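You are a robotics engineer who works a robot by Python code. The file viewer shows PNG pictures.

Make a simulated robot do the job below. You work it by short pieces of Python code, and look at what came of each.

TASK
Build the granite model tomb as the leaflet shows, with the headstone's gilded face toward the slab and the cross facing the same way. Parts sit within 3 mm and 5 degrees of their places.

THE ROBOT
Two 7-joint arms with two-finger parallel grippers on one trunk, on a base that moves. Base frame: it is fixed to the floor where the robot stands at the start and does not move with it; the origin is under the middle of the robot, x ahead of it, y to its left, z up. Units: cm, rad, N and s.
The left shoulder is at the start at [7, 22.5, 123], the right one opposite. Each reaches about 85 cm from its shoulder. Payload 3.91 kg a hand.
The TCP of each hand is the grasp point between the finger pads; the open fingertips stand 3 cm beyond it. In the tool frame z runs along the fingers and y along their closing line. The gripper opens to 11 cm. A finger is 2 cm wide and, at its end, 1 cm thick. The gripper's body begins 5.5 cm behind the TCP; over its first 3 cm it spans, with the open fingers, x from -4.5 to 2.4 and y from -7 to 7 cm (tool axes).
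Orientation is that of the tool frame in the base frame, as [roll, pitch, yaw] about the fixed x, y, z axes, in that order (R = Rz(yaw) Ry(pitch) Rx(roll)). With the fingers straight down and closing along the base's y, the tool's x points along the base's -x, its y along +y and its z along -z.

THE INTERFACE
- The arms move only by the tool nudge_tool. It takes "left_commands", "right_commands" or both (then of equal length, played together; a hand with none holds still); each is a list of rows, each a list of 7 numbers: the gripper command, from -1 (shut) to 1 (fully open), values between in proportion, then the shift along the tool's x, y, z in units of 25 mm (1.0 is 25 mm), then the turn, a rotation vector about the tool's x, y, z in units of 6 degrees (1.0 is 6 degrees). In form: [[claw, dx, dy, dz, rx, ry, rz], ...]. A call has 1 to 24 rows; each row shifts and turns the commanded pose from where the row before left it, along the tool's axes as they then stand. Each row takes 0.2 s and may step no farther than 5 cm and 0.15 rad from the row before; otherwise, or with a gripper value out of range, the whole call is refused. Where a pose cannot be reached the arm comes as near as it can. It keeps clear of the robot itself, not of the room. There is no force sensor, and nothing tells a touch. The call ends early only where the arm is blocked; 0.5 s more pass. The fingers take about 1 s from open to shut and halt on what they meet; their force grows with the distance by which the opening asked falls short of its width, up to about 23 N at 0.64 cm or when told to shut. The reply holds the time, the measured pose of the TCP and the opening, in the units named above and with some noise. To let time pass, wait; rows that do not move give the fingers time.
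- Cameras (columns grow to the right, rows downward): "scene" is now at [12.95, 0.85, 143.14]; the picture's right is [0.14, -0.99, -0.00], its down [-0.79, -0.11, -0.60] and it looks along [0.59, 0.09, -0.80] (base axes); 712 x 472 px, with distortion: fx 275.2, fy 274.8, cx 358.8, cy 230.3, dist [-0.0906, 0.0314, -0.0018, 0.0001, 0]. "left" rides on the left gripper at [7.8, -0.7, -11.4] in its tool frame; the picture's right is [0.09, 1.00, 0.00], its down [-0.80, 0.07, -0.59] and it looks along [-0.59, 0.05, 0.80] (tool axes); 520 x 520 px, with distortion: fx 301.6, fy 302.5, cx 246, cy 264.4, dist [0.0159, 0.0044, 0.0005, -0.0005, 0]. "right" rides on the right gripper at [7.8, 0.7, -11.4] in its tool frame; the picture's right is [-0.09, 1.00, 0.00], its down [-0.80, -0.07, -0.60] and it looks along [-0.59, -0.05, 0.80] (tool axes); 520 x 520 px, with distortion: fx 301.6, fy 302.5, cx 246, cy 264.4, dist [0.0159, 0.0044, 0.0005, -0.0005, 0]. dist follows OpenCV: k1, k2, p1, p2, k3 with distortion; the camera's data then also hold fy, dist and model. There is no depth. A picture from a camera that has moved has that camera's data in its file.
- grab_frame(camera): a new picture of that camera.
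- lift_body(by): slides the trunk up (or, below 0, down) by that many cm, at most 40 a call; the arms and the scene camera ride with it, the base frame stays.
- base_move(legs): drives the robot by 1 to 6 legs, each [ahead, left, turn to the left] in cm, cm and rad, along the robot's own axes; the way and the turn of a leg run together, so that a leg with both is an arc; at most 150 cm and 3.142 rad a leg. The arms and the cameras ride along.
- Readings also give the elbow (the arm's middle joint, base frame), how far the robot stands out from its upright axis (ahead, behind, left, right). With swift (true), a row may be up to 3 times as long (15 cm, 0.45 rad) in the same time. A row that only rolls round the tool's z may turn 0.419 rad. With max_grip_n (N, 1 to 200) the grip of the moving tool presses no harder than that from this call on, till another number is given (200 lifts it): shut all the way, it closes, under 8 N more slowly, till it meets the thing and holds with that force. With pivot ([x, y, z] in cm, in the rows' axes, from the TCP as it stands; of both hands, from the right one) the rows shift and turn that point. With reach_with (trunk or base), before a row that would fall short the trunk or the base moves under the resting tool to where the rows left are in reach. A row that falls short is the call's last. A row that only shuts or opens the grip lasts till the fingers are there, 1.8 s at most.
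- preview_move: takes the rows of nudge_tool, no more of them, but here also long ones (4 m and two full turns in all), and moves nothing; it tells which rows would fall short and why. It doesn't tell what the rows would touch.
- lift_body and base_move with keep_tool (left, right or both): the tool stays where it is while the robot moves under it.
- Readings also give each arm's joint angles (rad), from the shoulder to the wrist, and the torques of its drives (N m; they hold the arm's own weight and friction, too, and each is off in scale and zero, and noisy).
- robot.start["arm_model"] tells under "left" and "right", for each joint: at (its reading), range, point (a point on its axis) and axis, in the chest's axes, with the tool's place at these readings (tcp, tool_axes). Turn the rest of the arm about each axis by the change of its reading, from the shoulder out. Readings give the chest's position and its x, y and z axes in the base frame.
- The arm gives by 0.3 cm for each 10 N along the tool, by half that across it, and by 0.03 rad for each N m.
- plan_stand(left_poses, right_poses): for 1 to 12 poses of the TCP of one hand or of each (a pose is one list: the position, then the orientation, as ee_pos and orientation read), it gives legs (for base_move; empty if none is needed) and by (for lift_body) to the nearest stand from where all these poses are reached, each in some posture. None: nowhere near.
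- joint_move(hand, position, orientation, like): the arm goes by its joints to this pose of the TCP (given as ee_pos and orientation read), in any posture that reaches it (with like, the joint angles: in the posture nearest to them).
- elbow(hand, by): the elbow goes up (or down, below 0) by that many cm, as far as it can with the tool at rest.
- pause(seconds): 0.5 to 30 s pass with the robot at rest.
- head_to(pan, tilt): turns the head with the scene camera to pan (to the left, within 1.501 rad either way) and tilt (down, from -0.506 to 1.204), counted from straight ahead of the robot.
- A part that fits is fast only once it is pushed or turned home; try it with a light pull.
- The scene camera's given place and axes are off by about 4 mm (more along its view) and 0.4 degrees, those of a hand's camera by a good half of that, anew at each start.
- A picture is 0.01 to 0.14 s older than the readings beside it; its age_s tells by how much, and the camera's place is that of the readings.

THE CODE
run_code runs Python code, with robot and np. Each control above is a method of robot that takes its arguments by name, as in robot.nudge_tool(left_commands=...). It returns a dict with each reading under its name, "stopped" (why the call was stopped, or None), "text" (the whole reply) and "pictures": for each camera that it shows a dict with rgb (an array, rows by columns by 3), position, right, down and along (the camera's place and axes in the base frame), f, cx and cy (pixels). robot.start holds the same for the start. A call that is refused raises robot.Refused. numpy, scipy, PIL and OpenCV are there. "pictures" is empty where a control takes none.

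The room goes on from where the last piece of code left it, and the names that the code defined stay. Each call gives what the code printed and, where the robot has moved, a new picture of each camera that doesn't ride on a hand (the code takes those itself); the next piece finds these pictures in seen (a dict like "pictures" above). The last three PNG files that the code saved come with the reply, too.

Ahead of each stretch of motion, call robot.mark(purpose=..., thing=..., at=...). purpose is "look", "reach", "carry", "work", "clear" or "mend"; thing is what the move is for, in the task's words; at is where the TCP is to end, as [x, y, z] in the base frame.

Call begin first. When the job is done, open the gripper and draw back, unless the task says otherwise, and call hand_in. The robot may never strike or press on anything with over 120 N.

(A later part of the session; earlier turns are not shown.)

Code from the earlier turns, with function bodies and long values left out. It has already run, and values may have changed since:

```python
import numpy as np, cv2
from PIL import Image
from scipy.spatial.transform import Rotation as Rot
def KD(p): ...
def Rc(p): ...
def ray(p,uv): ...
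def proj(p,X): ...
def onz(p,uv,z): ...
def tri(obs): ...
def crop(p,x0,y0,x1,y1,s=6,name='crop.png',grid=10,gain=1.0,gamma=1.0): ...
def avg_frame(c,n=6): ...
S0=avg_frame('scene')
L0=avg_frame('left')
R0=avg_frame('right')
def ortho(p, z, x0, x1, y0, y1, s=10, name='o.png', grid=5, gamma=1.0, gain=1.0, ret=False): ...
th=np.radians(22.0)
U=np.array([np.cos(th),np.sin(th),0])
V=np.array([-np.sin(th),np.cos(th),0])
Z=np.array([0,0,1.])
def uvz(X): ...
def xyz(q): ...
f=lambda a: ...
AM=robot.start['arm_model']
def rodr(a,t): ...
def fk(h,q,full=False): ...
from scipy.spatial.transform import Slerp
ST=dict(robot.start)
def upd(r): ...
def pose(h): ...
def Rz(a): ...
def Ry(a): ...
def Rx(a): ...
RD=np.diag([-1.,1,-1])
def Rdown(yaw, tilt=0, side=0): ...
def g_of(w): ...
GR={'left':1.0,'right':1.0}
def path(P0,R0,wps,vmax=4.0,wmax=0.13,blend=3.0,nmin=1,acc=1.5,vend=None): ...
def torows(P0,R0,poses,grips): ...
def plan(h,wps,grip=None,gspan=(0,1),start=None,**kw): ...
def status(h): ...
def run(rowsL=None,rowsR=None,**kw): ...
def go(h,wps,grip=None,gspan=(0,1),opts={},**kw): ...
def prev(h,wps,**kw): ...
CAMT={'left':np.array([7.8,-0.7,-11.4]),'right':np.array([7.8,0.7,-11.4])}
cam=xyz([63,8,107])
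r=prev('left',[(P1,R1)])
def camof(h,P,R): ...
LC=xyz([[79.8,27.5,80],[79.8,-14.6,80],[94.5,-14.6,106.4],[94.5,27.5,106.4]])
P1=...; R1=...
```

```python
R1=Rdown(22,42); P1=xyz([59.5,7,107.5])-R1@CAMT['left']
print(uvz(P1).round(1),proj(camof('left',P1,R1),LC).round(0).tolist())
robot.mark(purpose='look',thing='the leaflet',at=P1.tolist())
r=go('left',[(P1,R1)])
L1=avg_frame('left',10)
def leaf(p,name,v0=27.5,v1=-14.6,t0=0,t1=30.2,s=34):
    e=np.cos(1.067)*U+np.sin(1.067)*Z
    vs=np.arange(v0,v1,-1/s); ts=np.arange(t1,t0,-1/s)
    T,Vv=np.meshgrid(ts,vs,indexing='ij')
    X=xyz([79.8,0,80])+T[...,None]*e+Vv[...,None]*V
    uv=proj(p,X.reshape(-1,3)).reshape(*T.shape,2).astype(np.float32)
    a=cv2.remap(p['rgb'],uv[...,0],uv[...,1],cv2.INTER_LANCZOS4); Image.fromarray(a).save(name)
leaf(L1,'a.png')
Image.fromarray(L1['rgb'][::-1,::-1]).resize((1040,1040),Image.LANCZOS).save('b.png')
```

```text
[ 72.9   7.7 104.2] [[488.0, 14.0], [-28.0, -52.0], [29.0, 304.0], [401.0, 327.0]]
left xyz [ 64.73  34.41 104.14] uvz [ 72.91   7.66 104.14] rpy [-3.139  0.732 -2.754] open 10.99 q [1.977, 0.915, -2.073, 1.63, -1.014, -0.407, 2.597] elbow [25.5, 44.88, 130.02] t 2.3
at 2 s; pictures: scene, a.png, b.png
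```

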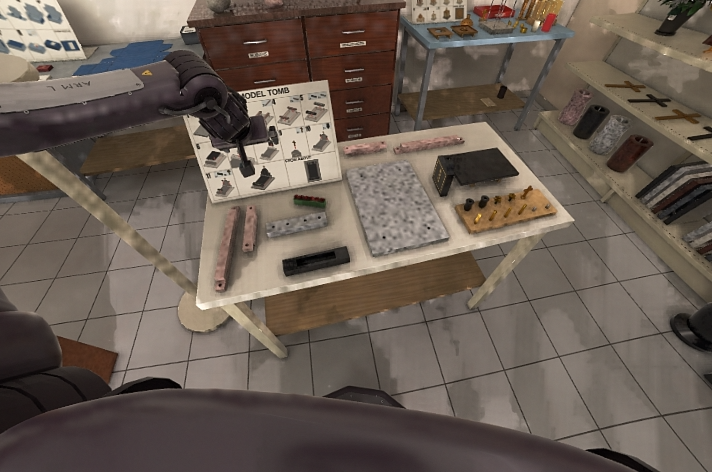

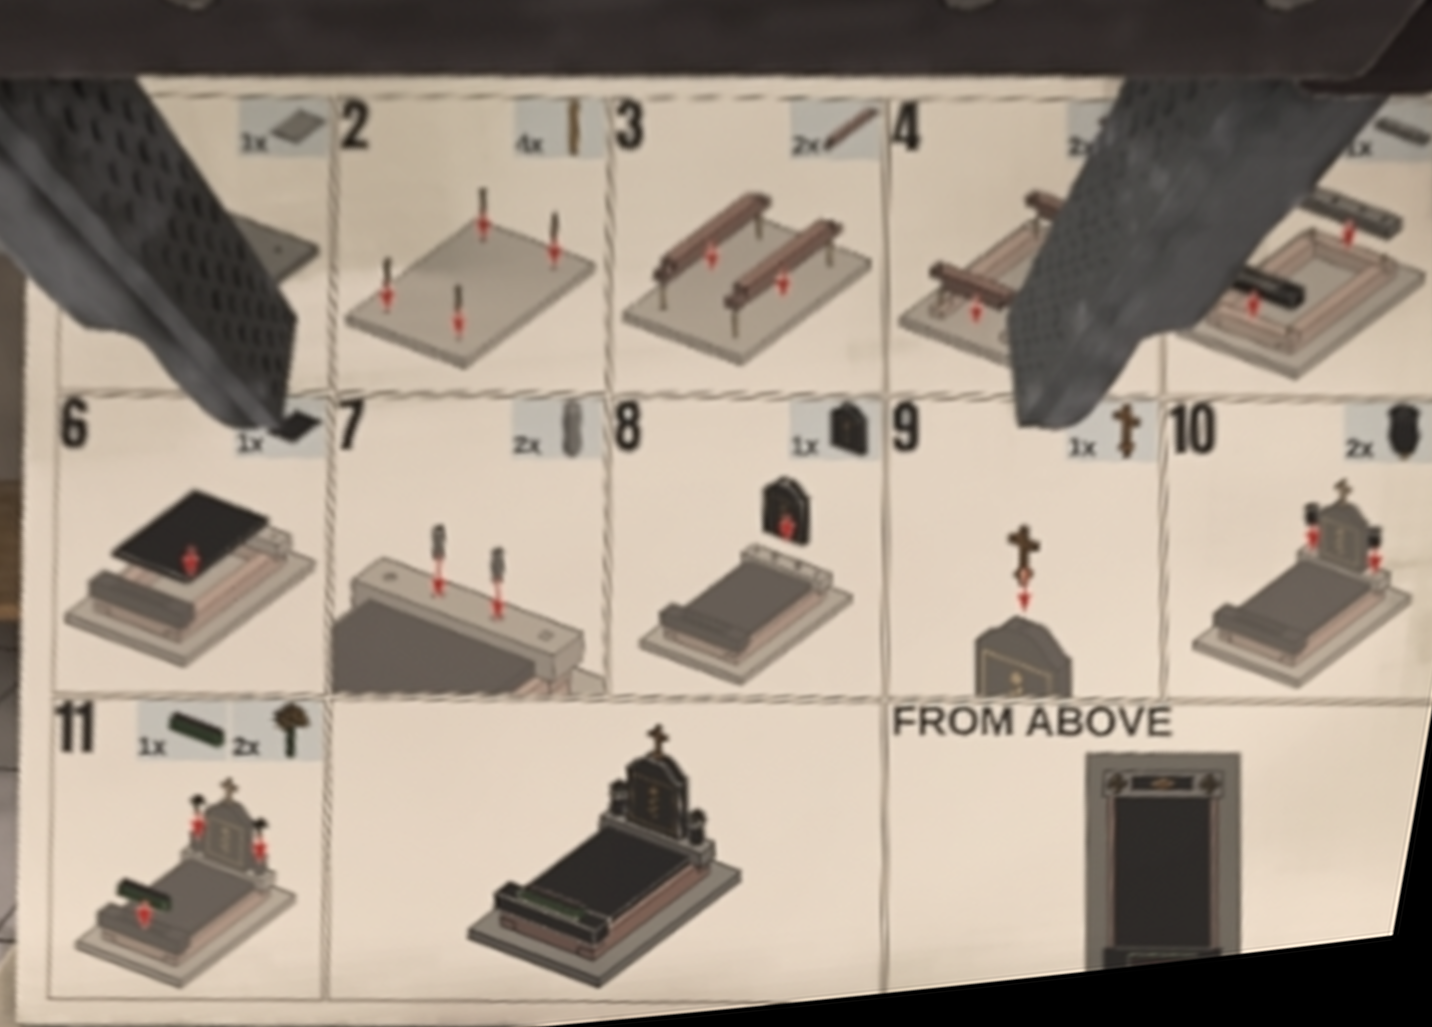

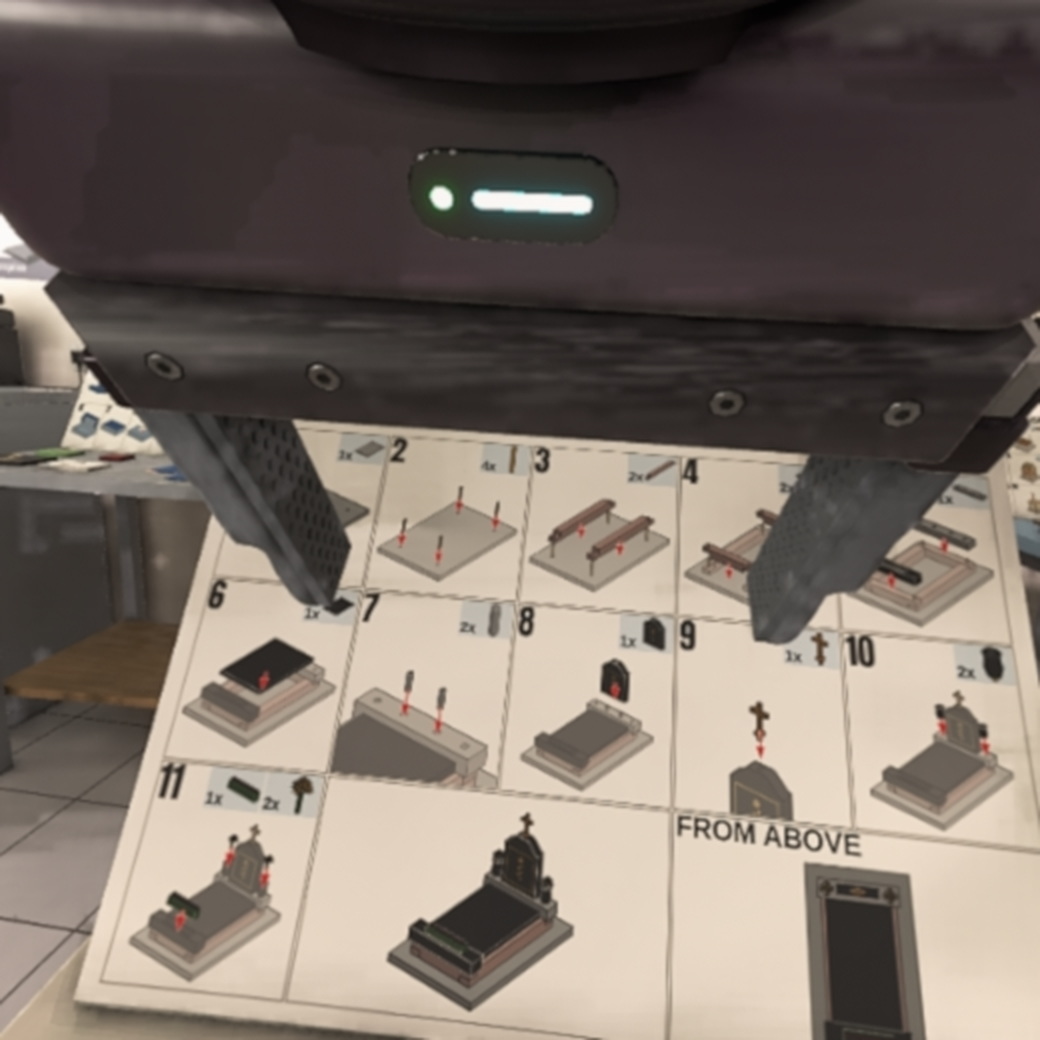

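```python
S1=avg_frame('scene',10)
leaf(S1,'a.png',v0=4,v1=-15,s=36)
leaf(L1,'b.png',v0=19,v1=-15,t0=0,t1=19,s=44)
ortho(S1,81.5,45,100,-25,20,22,'c.png');
```

```text
at 2 s; pictures: a.png, b.png, c.png
```

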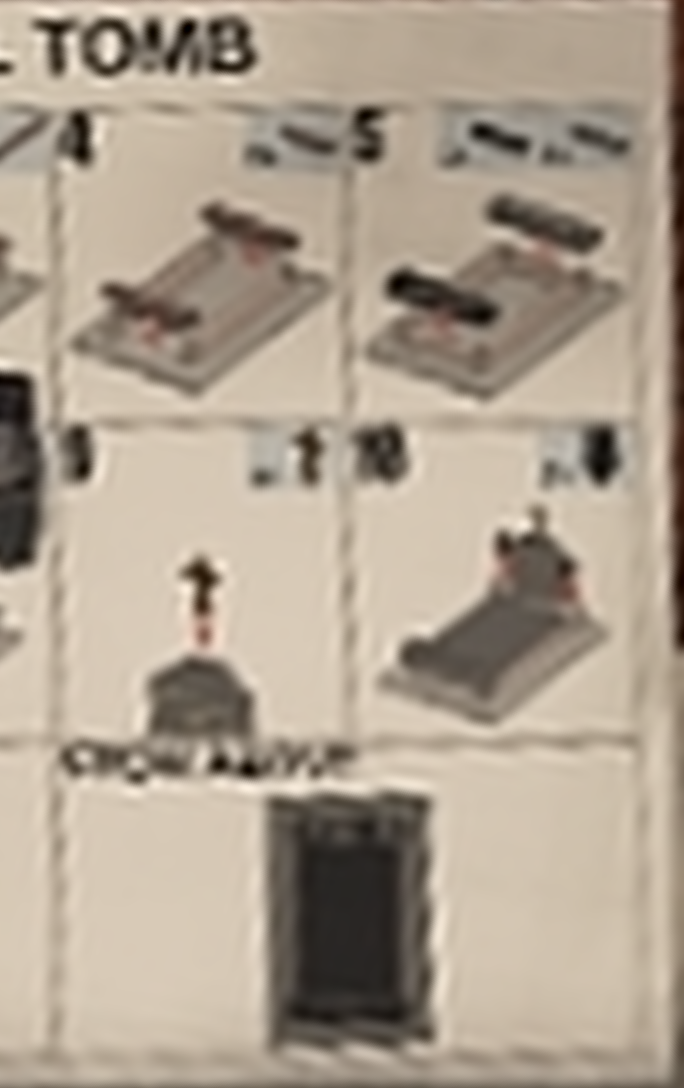

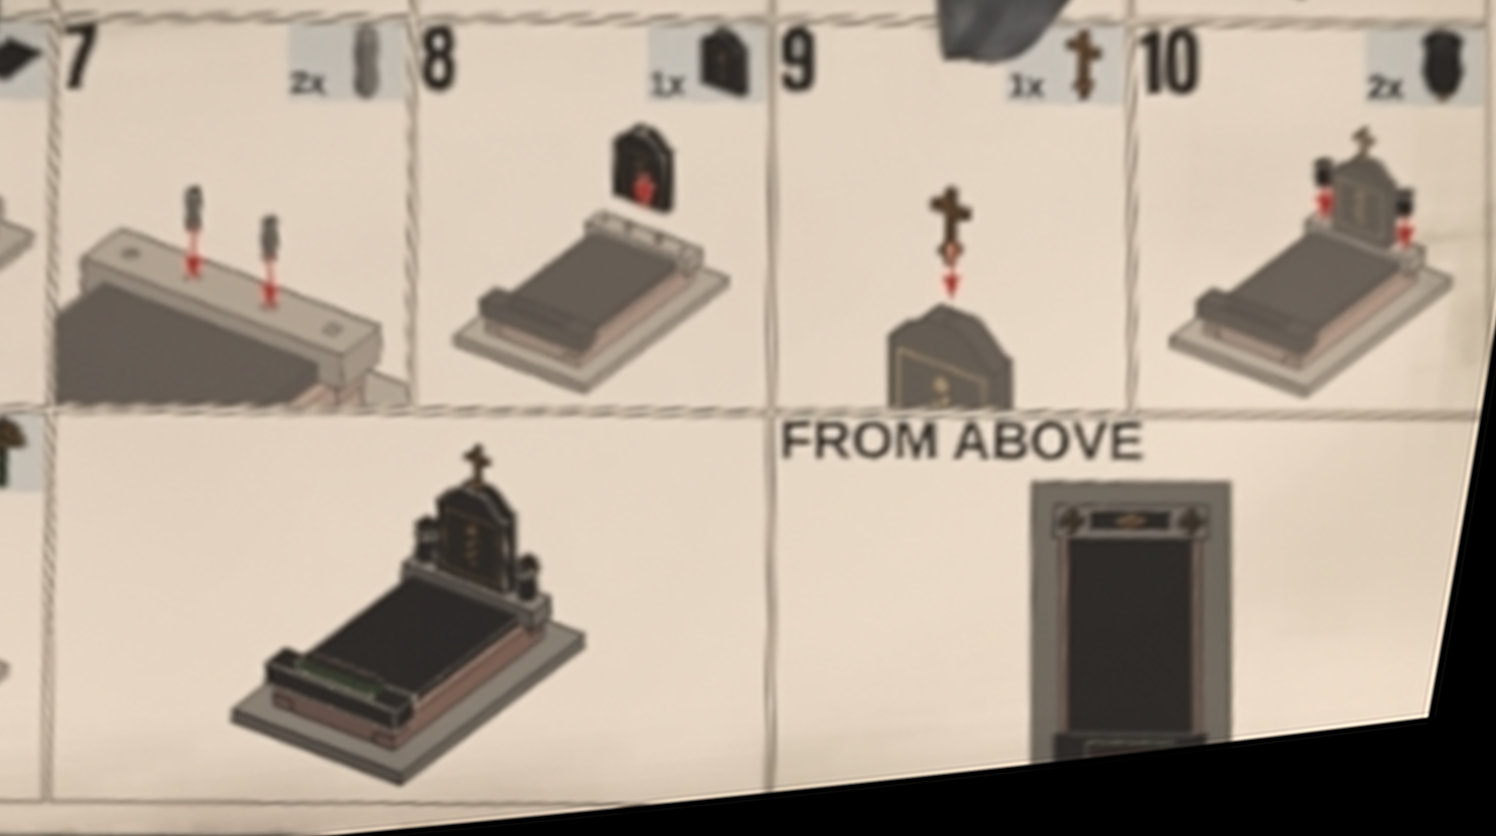

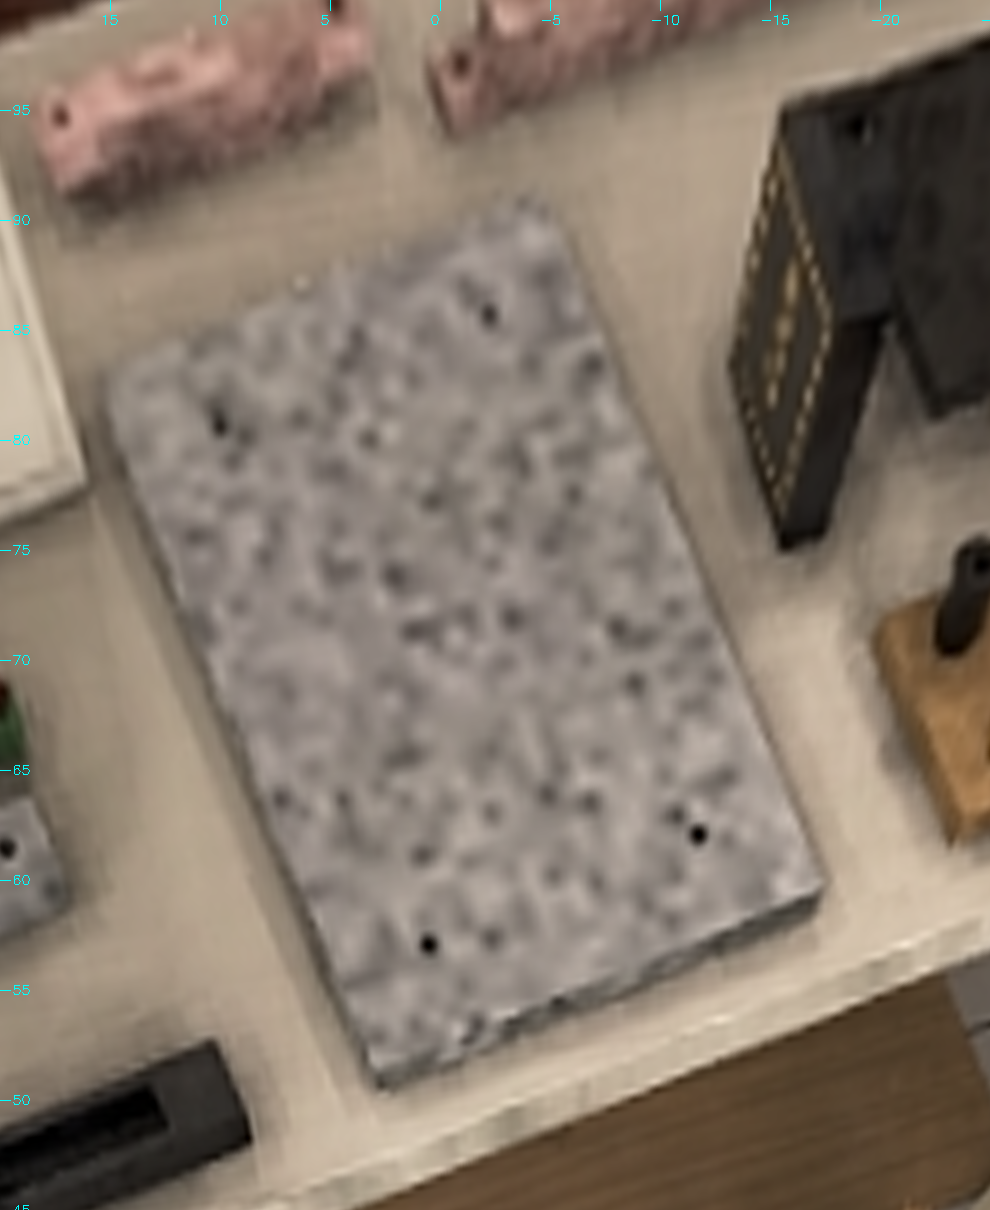

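```python
for z in [10,15,20,25,30]:
    print(z,uvz(onz(S0,[(266,336),(486,282)],z)).round(1).tolist(),uvz(onz(R0,[(276,185),(519,70)],z)).round(1).tolist())
ps=[robot.grab_frame(camera='right')['pictures']['right'] for i in range(4)]
for p in ps: print(p['position'],p['along'])
def ik(h,P,R,q0,qref=None,it=60):
    lo,hi=np.array(AM[h]['range']).T; q=np.array(q0,float); mid=(lo+hi)/2; half=(hi-lo)/2
    for i in range(it):
        p,T,pts,ax=fk(h,q,True)
        e=np.r_[(P-p)/30,Rot.from_matrix(R@T.T).as_rotvec()]
        J=np.r_[np.cross(ax,p-pts).T/30,ax.T]
        Jp=J.T@np.linalg.inv(J@J.T+1e-4*np.eye(6))
        g=-((q-mid)/half)**5/half*0.5 if i<it-10 else np.zeros(7)
        dq=Jp@e+(np.eye(7)-Jp@J)@g
        dq*=min(1,0.3/max(np.abs(dq).max(),1e-9))
        q=np.clip(q+dq,lo,hi)
    p,T,pts,ax=fk(h,q,True)
    return q,np.linalg.norm(P-p)+30*Rot.from_matrix(R@T.T).magnitude(),np.minimum(q-lo,hi-q).min(),pts[3]
def test(h,base,zt,tg,yaw,tilt=0,side=0,q0=None):
    c=np.array([base[0]+0.4,base[1],zt]); Rb=Rz(np.radians(base[2]))
    P=Rb.T@(np.array(tg,float)-c); R=Rb.T@Rdown(yaw,tilt,side)
    q0=q0 if q0 is not None else ([2.0,0.9,-2.0,1.6,-1.0,0.3,2.6] if h=='left' else [-0.24,2.45,-0.3,1.43,-1.03,0.93,1.68])
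    q,e,m,el=ik(h,P,R,q0)
    return 'q %s err %.1f margin %.2f elbow %s'%(q.round(2),e,m,(Rb@el+c).round(0))
for base,zt in [((19,-27,0),123),((19,-27,0),113),((15,-25,10),118)]:
    print(base,zt)
    for n,tg,yaw in [('pin1',(52,-48.5,87),0),('dowel',(52,-73.8,85),0),('NL',(53,-21,87),0),('FL',(78.7,-21,87),0),('FL',(78.7,-21,87),40),('FR',(78.7,-34,87),0),('kerbL',(89,-49,84),90),('kerbL',(89,-49,84),-90),('kerbS',(91,-25,84),90),('cross',(78.7,-27.5,104),90)]:
        print(' ',n,yaw,test('right',base,zt,tg,yaw))
```

```text
10 [[58.0, 30.6, 10.0], [58.3, -85.7, 10.0]] [[55.8, -75.6, 10.0], [56.5, 7.9, 10.0]]
15 [[56.3, 29.3, 15.0], [56.6, -82.7, 15.0]] [[53.8, -75.2, 15.0], [54.5, 4.7, 15.0]]
20 [[54.6, 28.0, 20.0], [54.8, -79.6, 20.0]] [[51.7, -74.8, 20.0], [52.4, 1.5, 20.0]]
25 [[52.9, 26.7, 25.0], [53.1, -76.5, 25.0]] [[49.7, -74.3, 25.0], [50.4, -1.7, 25.0]]
30 [[51.2, 25.4, 30.0], [51.4, -73.5, 30.0]] [[47.7, -73.9, 30.0], [48.3, -4.9, 30.0]]
[ 33.47 -57.49 125.21] [ 0.5901 -0.0509 -0.8057]
[ 33.47 -57.49 125.21] [ 0.5901 -0.0509 -0.8057]
[ 33.47 -57.49 125.21] [ 0.5901 -0.0509 -0.8057]
[ 33.47 -57.49 125.21] [ 0.5901 -0.0509 -0.8057]
(19, -27, 0) 123
  pin1 0 q [-1.09  2.36  0.59  2.26 -0.87 -0.1   2.85] err 0.0 margin 0.06 elbow [ 46. -70. 132.]
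  dowel 0 q [-0.28  1.79 -0.31  1.89 -0.94  0.02  1.9 ] err 0.0 margin 0.53 elbow [ 29. -79. 128.]
  NL 0 q [-1.15  2.57  1.24  2.03 -1.23 -0.05  3.  ] err 34.7 margin 0.00 elbow [ 50. -64. 133.]
  FL 0 q [-1.15  2.57  0.98  1.3  -0.95  0.33  2.94] err 52.0 margin 0.00 elbow [ 50. -64. 133.]
  FL 40 q [-1.15  2.57  0.97  1.3  -0.94  0.34  2.25] err 52.0 margin 0.00 elbow [ 50. -64. 133.]
  FR 0 q [-1.15  2.57  0.87  1.3  -0.92  0.38  2.74] err 36.0 margin 0.00 elbow [ 50. -64. 133.]
  kerbL 90 q [-1.15  2.57  0.44  0.9  -0.53  0.72  1.08] err 42.3 margin 0.00 elbow [ 50. -65. 132.]
  kerbL -90 q [-1.15  2.57  1.37  0.87 -1.38 -0.02  3.  ] err 56.1 margin 0.00 elbow [ 50. -64. 133.]
  kerbS 90 q [-1.15  2.57  0.73  0.98 -0.71  0.55  1.31] err 64.5 margin 0.00 elbow [ 50. -65. 132.]
  cross 90 q [-1.15  2.57  1.12  1.23 -1.29  0.5   1.14] err 36.3 margin 0.00 elbow [ 50. -64. 133.]
(19, -27, 0) 113
  pin1 0 q [-0.74  2.28  0.64  2.4  -1.04  0.17  2.92] err 0.0 margin 0.08 elbow [ 41. -71. 127.]
  dowel 0 q [ 0.03  2.05 -0.47  2.04 -0.98  0.25  1.99] err 0.0 margin 0.48 elbow [ 27. -76. 126.]
  NL 0 q [-1.15  2.57  1.41  2.04 -1.35  0.15  3.  ] err 25.5 margin 0.00 elbow [ 50. -64. 124.]
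  FL 0 q [-1.15  2.57  1.1   1.26 -1.15  0.42  2.87] err 46.6 margin 0.00 elbow [ 50. -64. 123.]
  FL 40 q [-1.15  2.57  1.08  1.27 -1.13  0.43  2.18] err 46.6 margin 0.00 elbow [ 50. -64. 123.]
  FR 0 q [-1.15  2.57  1.02  1.27 -1.17  0.44  2.64] err 29.1 margin 0.00 elbow [ 50. -64. 123.]
  kerbL 90 q [-1.15  2.57  0.48  0.9  -0.72  0.83  0.99] err 35.0 margin 0.00 elbow [ 50. -65. 122.]
  kerbL -90 q [-1.15  2.57  1.39  0.72 -1.47  0.08  3.  ] err 43.7 margin 0.00 elbow [ 50. -64. 124.]
  kerbS 90 q [-1.15  2.57  0.76  0.96 -0.85  0.67  1.27] err 59.5 margin 0.00 elbow [ 50. -65. 122.]
  cross 90 q [-0.98  2.57  1.03  1.19 -1.32  0.74  1.1 ] err 38.1 margin 0.00 elbow [ 48. -64. 127.]
(15, -25, 10) 118
  pin1 0 q [-0.64  2.07  0.28  2.33 -1.    0.02  2.74] err 0.0 margin 0.18 elbow [ 41. -70. 129.]
  dowel 0 q [ 0.25  1.99 -0.9   1.89 -0.87  0.21  1.89] err 0.0 margin 0.57 elbow [ 29. -74. 129.]
  NL 0 q [-1.15  2.57  1.21  2.01 -1.24  0.07  3.  ] err 21.6 margin 0.00 elbow [ 52. -56. 128.]
  FL 0 q [-1.15  2.57  0.9   1.16 -1.02  0.48  2.82] err 37.4 margin 0.00 elbow [ 52. -56. 128.]
  FL 40 q [-1.15  2.57  0.88  1.16 -1.    0.49  2.14] err 37.4 margin 0.00 elbow [ 52. -56. 128.]
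  FR 0 q [-1.15  2.57  0.79  1.2  -0.99  0.5   2.64] err 20.0 margin 0.00 elbow [ 52. -57. 127.]
  kerbL 90 q [-1.15  2.57  0.18  0.78 -0.32  0.94  1.23] err 30.1 margin 0.00 elbow [ 52. -57. 127.]
  kerbL -90 q [-1.15  2.57  1.37  0.66 -1.42  0.06  3.  ] err 48.0 margin 0.00 elbow [ 52. -56. 128.]
  kerbS 90 q [-1.15  2.57  0.46  0.84 -0.54  0.81  1.4 ] err 52.8 margin 0.00 elbow [ 52. -57. 127.]
  cross 90 q [-1.07  2.57  0.95  1.1  -1.34  0.67  0.99] err 26.0 margin 0.00 elbow [ 51. -57. 130.]
at 2 s; pictures: none, as the robot has not moved
```

```python
def toch(base,zt,tg,R):
    c=np.array([base[0]+0.4,base[1],zt]); Rb=Rz(np.radians(base[2]))
    return Rb.T@(np.array(tg,float)-c),Rb.T@R,c,Rb
qR=[1.0,0.7,1.0,1.5,0.5,-0.8,0.0]; qL=[1.0,0.7,-1.0,1.5,-0.5,-0.8,0.0]
def test2(h,base,zt,tg,yaw,tilt=0,side=0):
    P,R,c,Rb=toch(base,zt,tg,Rdown(yaw,tilt,side)); best=None
    for q7 in [-2,0,2]:
        q0=np.array(qR if h=='right' else qL); q0[6]=q7
        q,e,m,el=ik(h,P,R,q0)
        sc=m-e
        if best is None or sc>best[0]: best=(sc,q,e,m,el)
    sc,q,e,m,el=best
    return 'q %s err %.1f margin %.2f elbow %s'%(q.round(2),e,m,(Rb@el+c).round(0))
for base,zt in [((19,-27,0),123),((19,-27,0),130),((17,-25,12),123)]:
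    print(base,zt)
    for n,tg,yaw in [('pin1',(52,-48.5,87),0),('pin1',(52,-48.5,87),90),('pin1',(52,-48.5,87),180),('dowel',(52,-73.8,85),0),('NL',(53,-21,87),0),('FL',(78.7,-21,87),0),('FL',(78.7,-21,87),90),('FR',(78.7,-34,87),0),('kerbL',(89,-49,84),90),('kerbL',(89,-49,84),-90),('kerbS',(91,-25,84),90),('cross',(78.7,-27.5,104),90)]:
        print(' ',n,yaw,test2('right',base,zt,tg,yaw))
```

```text
(19, -27, 0) 123
  pin1 0 q [-0.31  0.2  -0.17  2.29  0.35 -1.97 -0.1 ] err 0.0 margin 0.03 elbow [ 19. -55.  94.]
  pin1 90 q [-0.31  0.2  -0.17  2.29  0.36 -1.97 -1.68] err 0.0 margin 0.03 elbow [ 19. -55.  94.]
  pin1 180 q [-0.21  0.44 -0.37  2.27  0.8  -2.01  2.87] err 0.8 margin 0.00 elbow [ 22. -62.  96.]
  dowel 0 q [1.97 0.15 2.34 1.92 0.67 0.13 2.74] err 0.0 margin 0.22 elbow [ 54. -55. 133.]
  NL 0 q [ 0.14 -0.03 -0.9   1.86  0.25 -1.99  0.67] err 0.0 margin 0.02 elbow [ 32. -47.  94.]
  FL 0 q [ 0.79 -0.36 -0.32  0.81 -0.13 -1.66  0.61] err 0.0 margin 0.04 elbow [ 47. -38. 105.]
  FL 90 q [ 0.79 -0.36 -0.33  0.81 -0.07 -1.66 -1.02] err 0.0 margin 0.04 elbow [ 47. -38. 105.]
  FR 0 q [ 0.63 -0.15 -0.32  1.14  0.31 -1.79  0.04] err 0.0 margin 0.21 elbow [ 45. -44. 100.]
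  kerbL 90 q [ 1.2  -0.01 -0.    0.1   0.   -1.31 -1.57] err 0.1 margin 0.07 elbow [ 55. -49. 114.]
  kerbL -90 q [ 1.15 -0.01 -0.    0.19  0.   -1.35  1.58] err 0.1 margin 0.16 elbow [ 54. -49. 113.]
  kerbS 90 q [ 1.23 -0.38 -0.11  0.05  0.   -1.31 -1.22] err 8.3 margin 0.01 elbow [ 53. -38. 116.]
  cross 90 q [ 0.91 -0.25 -0.38  1.17  0.3  -2.01 -1.4 ] err 5.3 margin 0.00 elbow [ 50. -41. 107.]
(19, -27, 0) 130
  pin1 0 q [-0.39  0.1  -0.12  2.14  0.27 -1.75 -0.11] err 0.0 margin 0.25 elbow [ 17. -52. 102.]
  pin1 90 q [-0.37  0.14 -0.17  2.13  0.39 -1.76 -1.75] err 0.0 margin 0.25 elbow [ 17. -53. 102.]
  pin1 180 q [-0.27  0.33 -0.38  2.1   0.93 -1.82  2.69] err 0.0 margin 0.19 elbow [ 20. -58. 102.]
  dowel 0 q [-0.04 -0.07  0.8   1.8  -0.13 -1.74 -0.67] err 0.0 margin 0.27 elbow [ 26. -49. 100.]
  NL 0 q [ 0.06 -0.02 -0.86  1.73  0.18 -1.79  0.69] err 0.0 margin 0.22 elbow [ 29. -47. 100.]
  FL 0 q [ 0.88 -0.34 -0.34  0.49 -0.39 -1.4   0.86] err 0.0 margin 0.07 elbow [ 49. -39. 114.]
  FL 90 q [ 0.87 -0.34 -0.34  0.49 -0.37 -1.41 -0.74] err 0.0 margin 0.06 elbow [ 49. -39. 114.]
  FR 0 q [ 0.59 -0.16 -0.23  0.99 -0.02 -1.61  0.3 ] err 0.0 margin 0.24 elbow [ 44. -44. 107.]
  kerbL 90 q [ 1.14 -0.01 -0.    0.04  0.   -1.18 -1.57] err 2.6 margin 0.00 elbow [ 54. -49. 120.]
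  kerbL -90 q [ 0.98 -0.01 -0.    0.33  0.   -1.32  1.58] err 2.9 margin 0.30 elbow [ 52. -49. 115.]
  kerbS 90 q [ 1.14 -0.38 -0.14  0.03  0.   -1.21 -1.22] err 11.1 margin 0.00 elbow [ 52. -38. 120.]
  cross 90 q [ 0.8  -0.24 -0.43  1.13  0.4  -1.98 -1.48] err 0.0 margin 0.03 elbow [ 48. -42. 111.]
(17, -25, 12) 123
  pin1 0 q [-0.46  0.16  0.11  2.35  0.53 -1.96 -0.31] err 0.0 margin 0.05 elbow [ 19. -53.  96.]
  pin1 90 q [-0.45  0.15  0.12  2.35  0.5  -1.96 -1.88] err 0.0 margin 0.05 elbow [ 18. -52.  96.]
  pin1 180 q [-0.45  0.33  0.    2.34  0.81 -2.    2.73] err 0.0 margin 0.01 elbow [ 20. -57.  97.]
  dowel 0 q [2.06 0.5  2.22 1.89 0.61 0.17 2.6 ] err 0.0 margin 0.34 elbow [ 54. -56. 134.]
  NL 0 q [ 0.04  0.1  -0.68  2.02  0.26 -2.    0.65] err 0.0 margin 0.01 elbow [ 32. -47.  93.]
  FL 0 q [ 0.67 -0.14 -0.29  1.07  0.38 -1.77  0.15] err 0.0 margin 0.24 elbow [ 47. -37. 101.]
  FL 90 q [ 0.68 -0.14 -0.3   1.07  0.41 -1.77 -1.44] err 0.0 margin 0.24 elbow [ 47. -37. 101.]
  FR 0 q [ 0.52  0.04 -0.14  1.32  0.37 -1.86 -0.04] err 0.0 margin 0.15 elbow [ 45. -43.  98.]
  kerbL 90 q [ 0.89  0.19  0.16  0.63  0.15 -1.54 -1.76] err 0.0 margin 0.47 elbow [ 53. -46. 106.]
  kerbL -90 q [ 0.96  0.15  0.16  0.52  0.54 -1.48  1.03] err 0.0 margin 0.49 elbow [ 54. -45. 108.]
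  kerbS 90 q [ 1.25 -0.11 -0.03  0.03  0.   -1.29 -1.26] err 3.0 margin 0.00 elbow [ 56. -36. 116.]
  cross 90 q [ 2.18 -0.4   2.57  1.24  1.05  0.74  2.63] err 2.3 margin 0.00 elbow [ 50. -30. 138.]
at 2 s; pictures: none, as the robot has not moved
```

```python
def base_to(u,v,yawdeg,keep=None):
    x,y,hd=ST['robot x, y, heading']; T=xyz([u,v,0])[:2]; dth=th+np.radians(yawdeg)-hd
    d=Rz(-hd-dth/2)[:2,:2]@(T-np.array([x,y]))/np.sinc(dth/2/np.pi)
    kw={'keep_tool':keep} if keep else {}
    r=upd(robot.base_move(legs=[[float(d[0]),float(d[1]),float(dth)]],**kw))
    x,y,hd=ST['robot x, y, heading']; print('base',uvz([x,y,0]).round(1),np.degrees(hd-th).round(1),r['stopped'],'t',ST['clock'])
    return r
robot.mark(purpose='reach',thing='the first brass pin',at=xyz([52,-48.5,86]).tolist())
r=base_to(18.5,-26,10,keep='left'); print(r['text'])
r=upd(robot.head_to(pan=-0.25,tilt=1.03))
S2=avg_frame('scene',8); R2=avg_frame('right',8); L2=avg_frame('left',8)
def show(p,name,s=2,flip=False,gamma=1.0):
    a=p['rgb'][::-1,::-1] if flip else p['rgb']
    a=(255*(a/255.)**gamma).astype(np.uint8)
    Image.fromarray(a).resize((int(a.shape[1]*s),int(a.shape[0]*s)),Image.LANCZOS).save(name)
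show(S2,'a.png'); show(R2,'b.png')
```

```text
base [ 19.3 -25.    0. ] 10.1 None t 9.1
clock: 9.1
left_ee_pos: [65.06, 35.43, 104.06]
left_orientation: [-3.14, 0.726, -2.757]
left_opening: 10.99
left_joint angles: [1.995, 1.04, -2.04, 1.93, -0.826, -0.295, 2.204]
left_joint torques: [14.29, -3.04, 9.18, -1.86, 0.84, -0.17, 0.23]
left_elbow: [20.72, 36.15, 128.87]
right_ee_pos: [93.17, -43.23, 113.9]
right_orientation: [3.138, -0.003, -2.577]
right_opening: 11.0
right_joint angles: [-0.246, 2.456, -0.304, 1.428, -1.033, 0.934, 1.674]
right_joint torques: [10.91, 11.26, 4.15, -3.93, 0.01, 0.09, 0.02]
right_elbow: [61.67, -43.47, 144.59]
trunk travel left (down, up): [-72.4, 21.6]
robot x, y, heading: [27.22, -15.97, 0.561]
stands out: [63.2, 26.5, 55.0, 65.3]
chest position: [27.73, -15.94, 122.86]
chest axes: [[0.845, 0.5348, -0.0037], [-0.5348, 0.845, 0.001], [0.0036, 0.0011, 1.0]]
head pan, tilt: [0.141, 0.927]
at 10 s; pictures: scene, a.png, b.png
```

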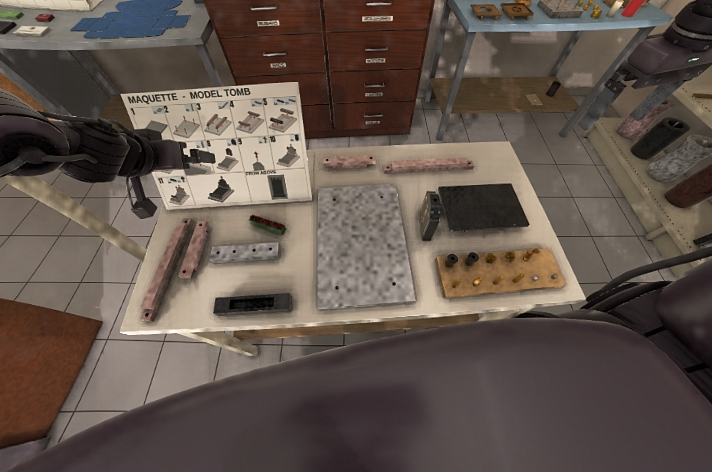

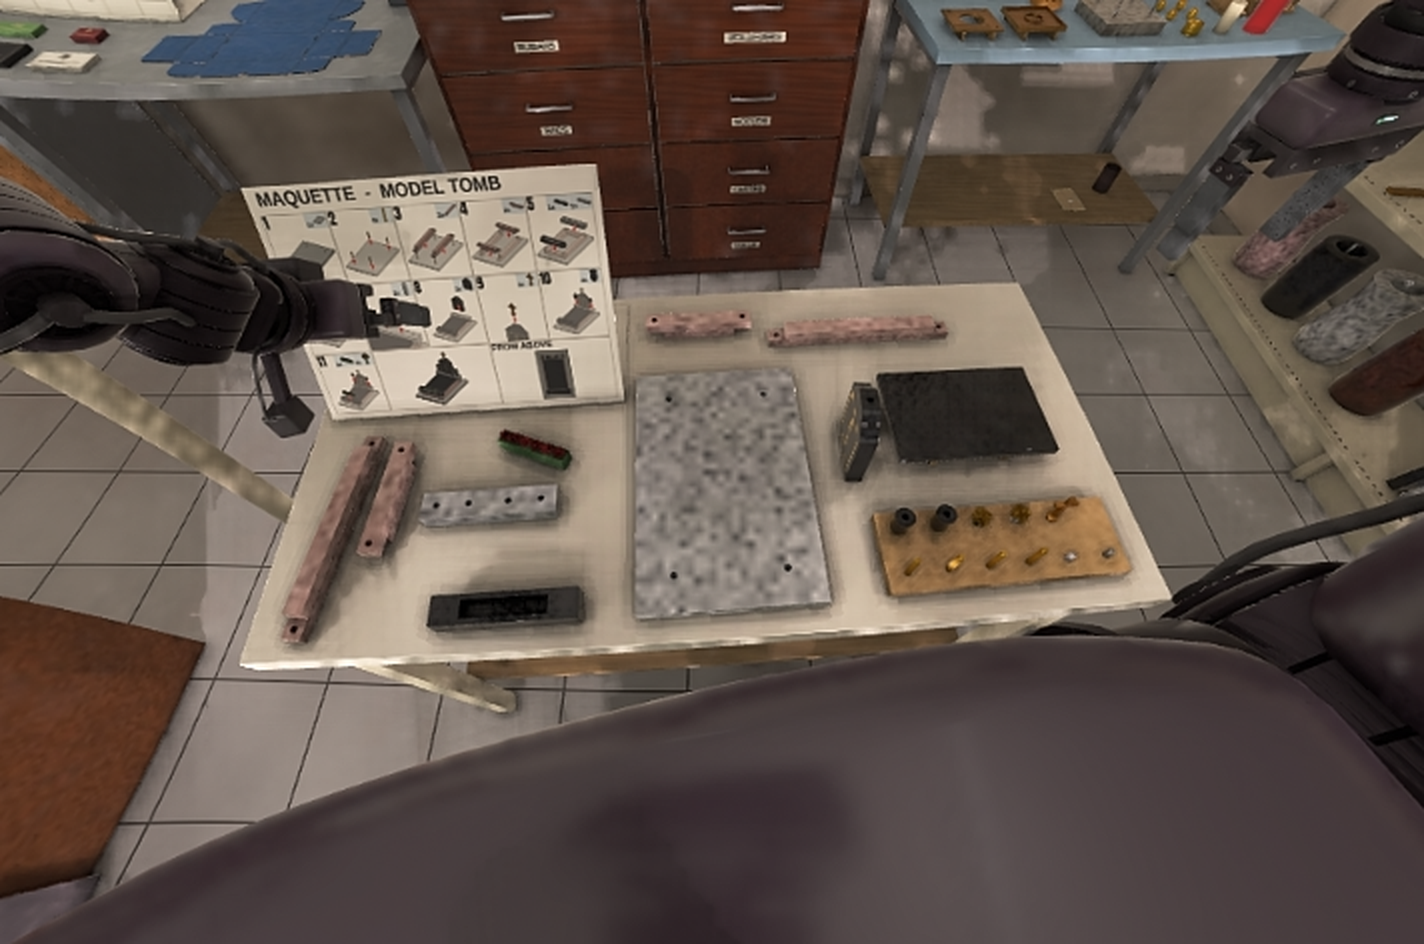

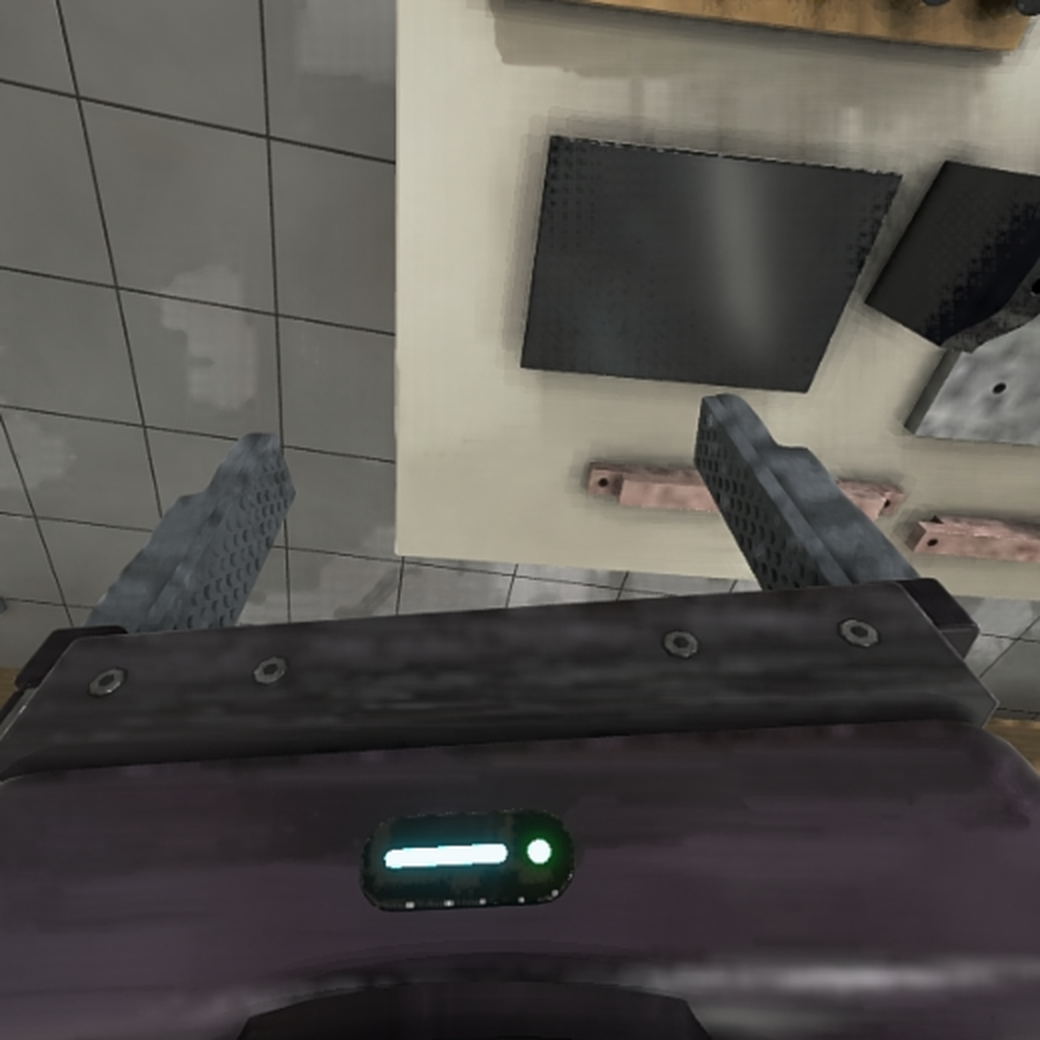

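```python
def orth(p,z,u0,u1,v0,v1,s=10,name='o.png',grid=5,gamma=1.0,gain=1.0,marks=None):
    H=int(round((u1-u0)*s));W=int(round((v1-v0)*s))
    us=u1-(np.arange(H)+.5)/s; vs=v1-(np.arange(W)+.5)/s
    A,B=np.meshgrid(us,vs,indexing='ij')
    uv=proj(p,xyz(np.c_[A.ravel(),B.ravel(),np.full(A.size,z)])).reshape(H,W,2).astype(np.float32)
    a=cv2.remap(p['rgb'],uv[...,0],uv[...,1],cv2.INTER_CUBIC)
    a=np.clip(255*((a.astype(np.float32)*gain/255)**gamma),0,255).astype(np.uint8)
    if grid:
        for x in np.arange(np.ceil(u0/grid)*grid,u1,grid):
            r=int((u1-x)*s); cv2.line(a,(0,r),(10,r),(0,255,255),1); cv2.putText(a,'%g'%round(x,2),(12,r+4),0,0.45,(0,255,255),1)
        for y in np.arange(np.ceil(v0/grid)*grid,v1,grid):
            c=int((v1-y)*s); cv2.line(a,(c,0),(c,10),(0,255,255),1); cv2.putText(a,'%g'%round(y,2),(c-10,24),0,0.45,(0,255,255),1)
    for m in (marks or []):
        cv2.drawMarker(a,(int((v1-m[1])*s),int((u1-m[0])*s)),(255,0,0),cv2.MARKER_CROSS,12,1)
    if name: Image.fromarray(a).save(name)
    return a
def dark(p,uv,r=4,sig=0.7):
    g=cv2.GaussianBlur(p['rgb'].astype(np.float32).mean(2),(0,0),sig)
    x,y=int(round(uv[0])),int(round(uv[1])); w=g[y-r:y+r+1,x-r:x+r+1]
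    j,i=np.unravel_index(np.argmin(w),w.shape); x+=i-r;y+=j-r
    w=g[y-r:y+r+1,x-r:x+r+1]; t=(np.median(np.r_[w[0],w[-1],w[:,0],w[:,-1]])*0.6+w.min()*0.4)
    m=np.clip(t-w,0,None); n,lab=cv2.connectedComponents((m>0).astype(np.uint8)); m=m*(lab==lab[r,r])
    J,I=np.mgrid[-r:r+1,-r:r+1]
    return np.array([x+(m*I).sum()/m.sum(),y+(m*J).sum()/m.sum()])
FE={'NL':[(S1,(383,237)),(S2,(336.5,287.5)),(L0,(138,164.5))],'NR':[(S1,(428,227.5)),(S2,(393.5,283.5)),(L0,(52,192))],
'FL':[(S1,(360.5,175.5)),(S2,(334,199))],'FR':[(S1,(398.5,169)),(S2,(381.5,196.5)),(R2,(499.5,193.5))],
'pl1':[(S1,(273,226.5)),(S2,(218,252.5)),(L0,(372.5,180))],'pl2':[(S1,(287,223.5)),(S2,(234,251)),(L0,(341,189))],'pl3':[(S1,(304.5,220)),(S2,(254,250)),(L0,(304.5,199))],'pl4':[(S1,(318.5,217)),(S2,(270,249)),(L0,(276.5,207))],
'kLf_r':[(S1,(459.5,139)),(S2,(469,163.5)),(R2,(301.5,241))],'kLf_l':[(S1,(396.5,148.5)),(S2,(388,167.5))],'kSf_r':[(S1,(382,142)),(S2,(371,158)),(R2,(466.5,271))],
'kS_n':[(S1,(246,245)),(S2,(184,271.5)),(L0,(436,125))],'kS_f':[(S1,(250,208)),(S2,(200.5,225)),(L0,(420,223))],'kL_n':[(S1,(219.5,284.5)),(S2,(147,314.5))]}
for k,o in FE.items():
    FE[k]=[(p,dark(p,uv,3 if p['f']<290 else 5)) for p,uv in o]
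    X,e=tri(FE[k]); print(k,uvz(X).round(2),np.array(e).tolist())
orth(S2,81.5,42,104,-84,32,12.5,'o.png');
crop(S2,410,170,580,305,8,'a.png',gamma=0.7);
```

```text
NL [ 52.83 -20.96  81.91] [[0.6, -0.2], [0.0, -1.0], [0.6, -2.4]]
NR [ 52.84 -34.03  81.94] [[0.4, 0.0], [-0.2, -0.8], [0.0, -1.3]]
FL [ 77.69 -20.92  82.29] [[0.2, 0.2], [-0.3, -0.3]]
FR [ 78.51 -34.26  81.03] [[0.5, 1.6], [0.5, -0.0], [1.5, 3.5]]
pl1 [63.68  8.25 82.07] [[0.8, -0.3], [0.9, -1.3], [3.1, -3.7]]
pl2 [63.59  4.07 82.28] [[1.0, -0.3], [0.7, -1.2], [2.9, -3.4]]
pl3 [63.46 -0.97 82.59] [[1.0, -0.4], [0.4, -1.0], [2.4, -3.1]]
pl4 [63.51 -5.   82.66] [[1.0, -0.5], [0.2, -0.9], [2.0, -2.9]]
kLf_r [ 89.7  -63.11  80.4 ] [[-0.4, -0.4], [0.5, 1.1], [0.2, 1.0]]
kLf_l [ 88.69 -37.02  82.2 ] [[0.3, 0.3], [-0.3, -0.4]]
kSf_r [ 92.67 -32.54  82.13] [[0.3, 1.3], [0.4, 0.2], [1.3, 3.1]]
kS_n [59.07 15.75 82.02] [[0.6, 0.1], [1.3, -1.6], [3.7, -4.2]]
kS_f [71.82 14.18 82.82] [[0.9, -0.3], [1.0, -1.3], [3.6, -3.6]]
kL_n [48.72 22.67 81.61] [[0.3, 0.3], [-0.4, -0.4]]
at 10 s; pictures: o.png, a.png
```

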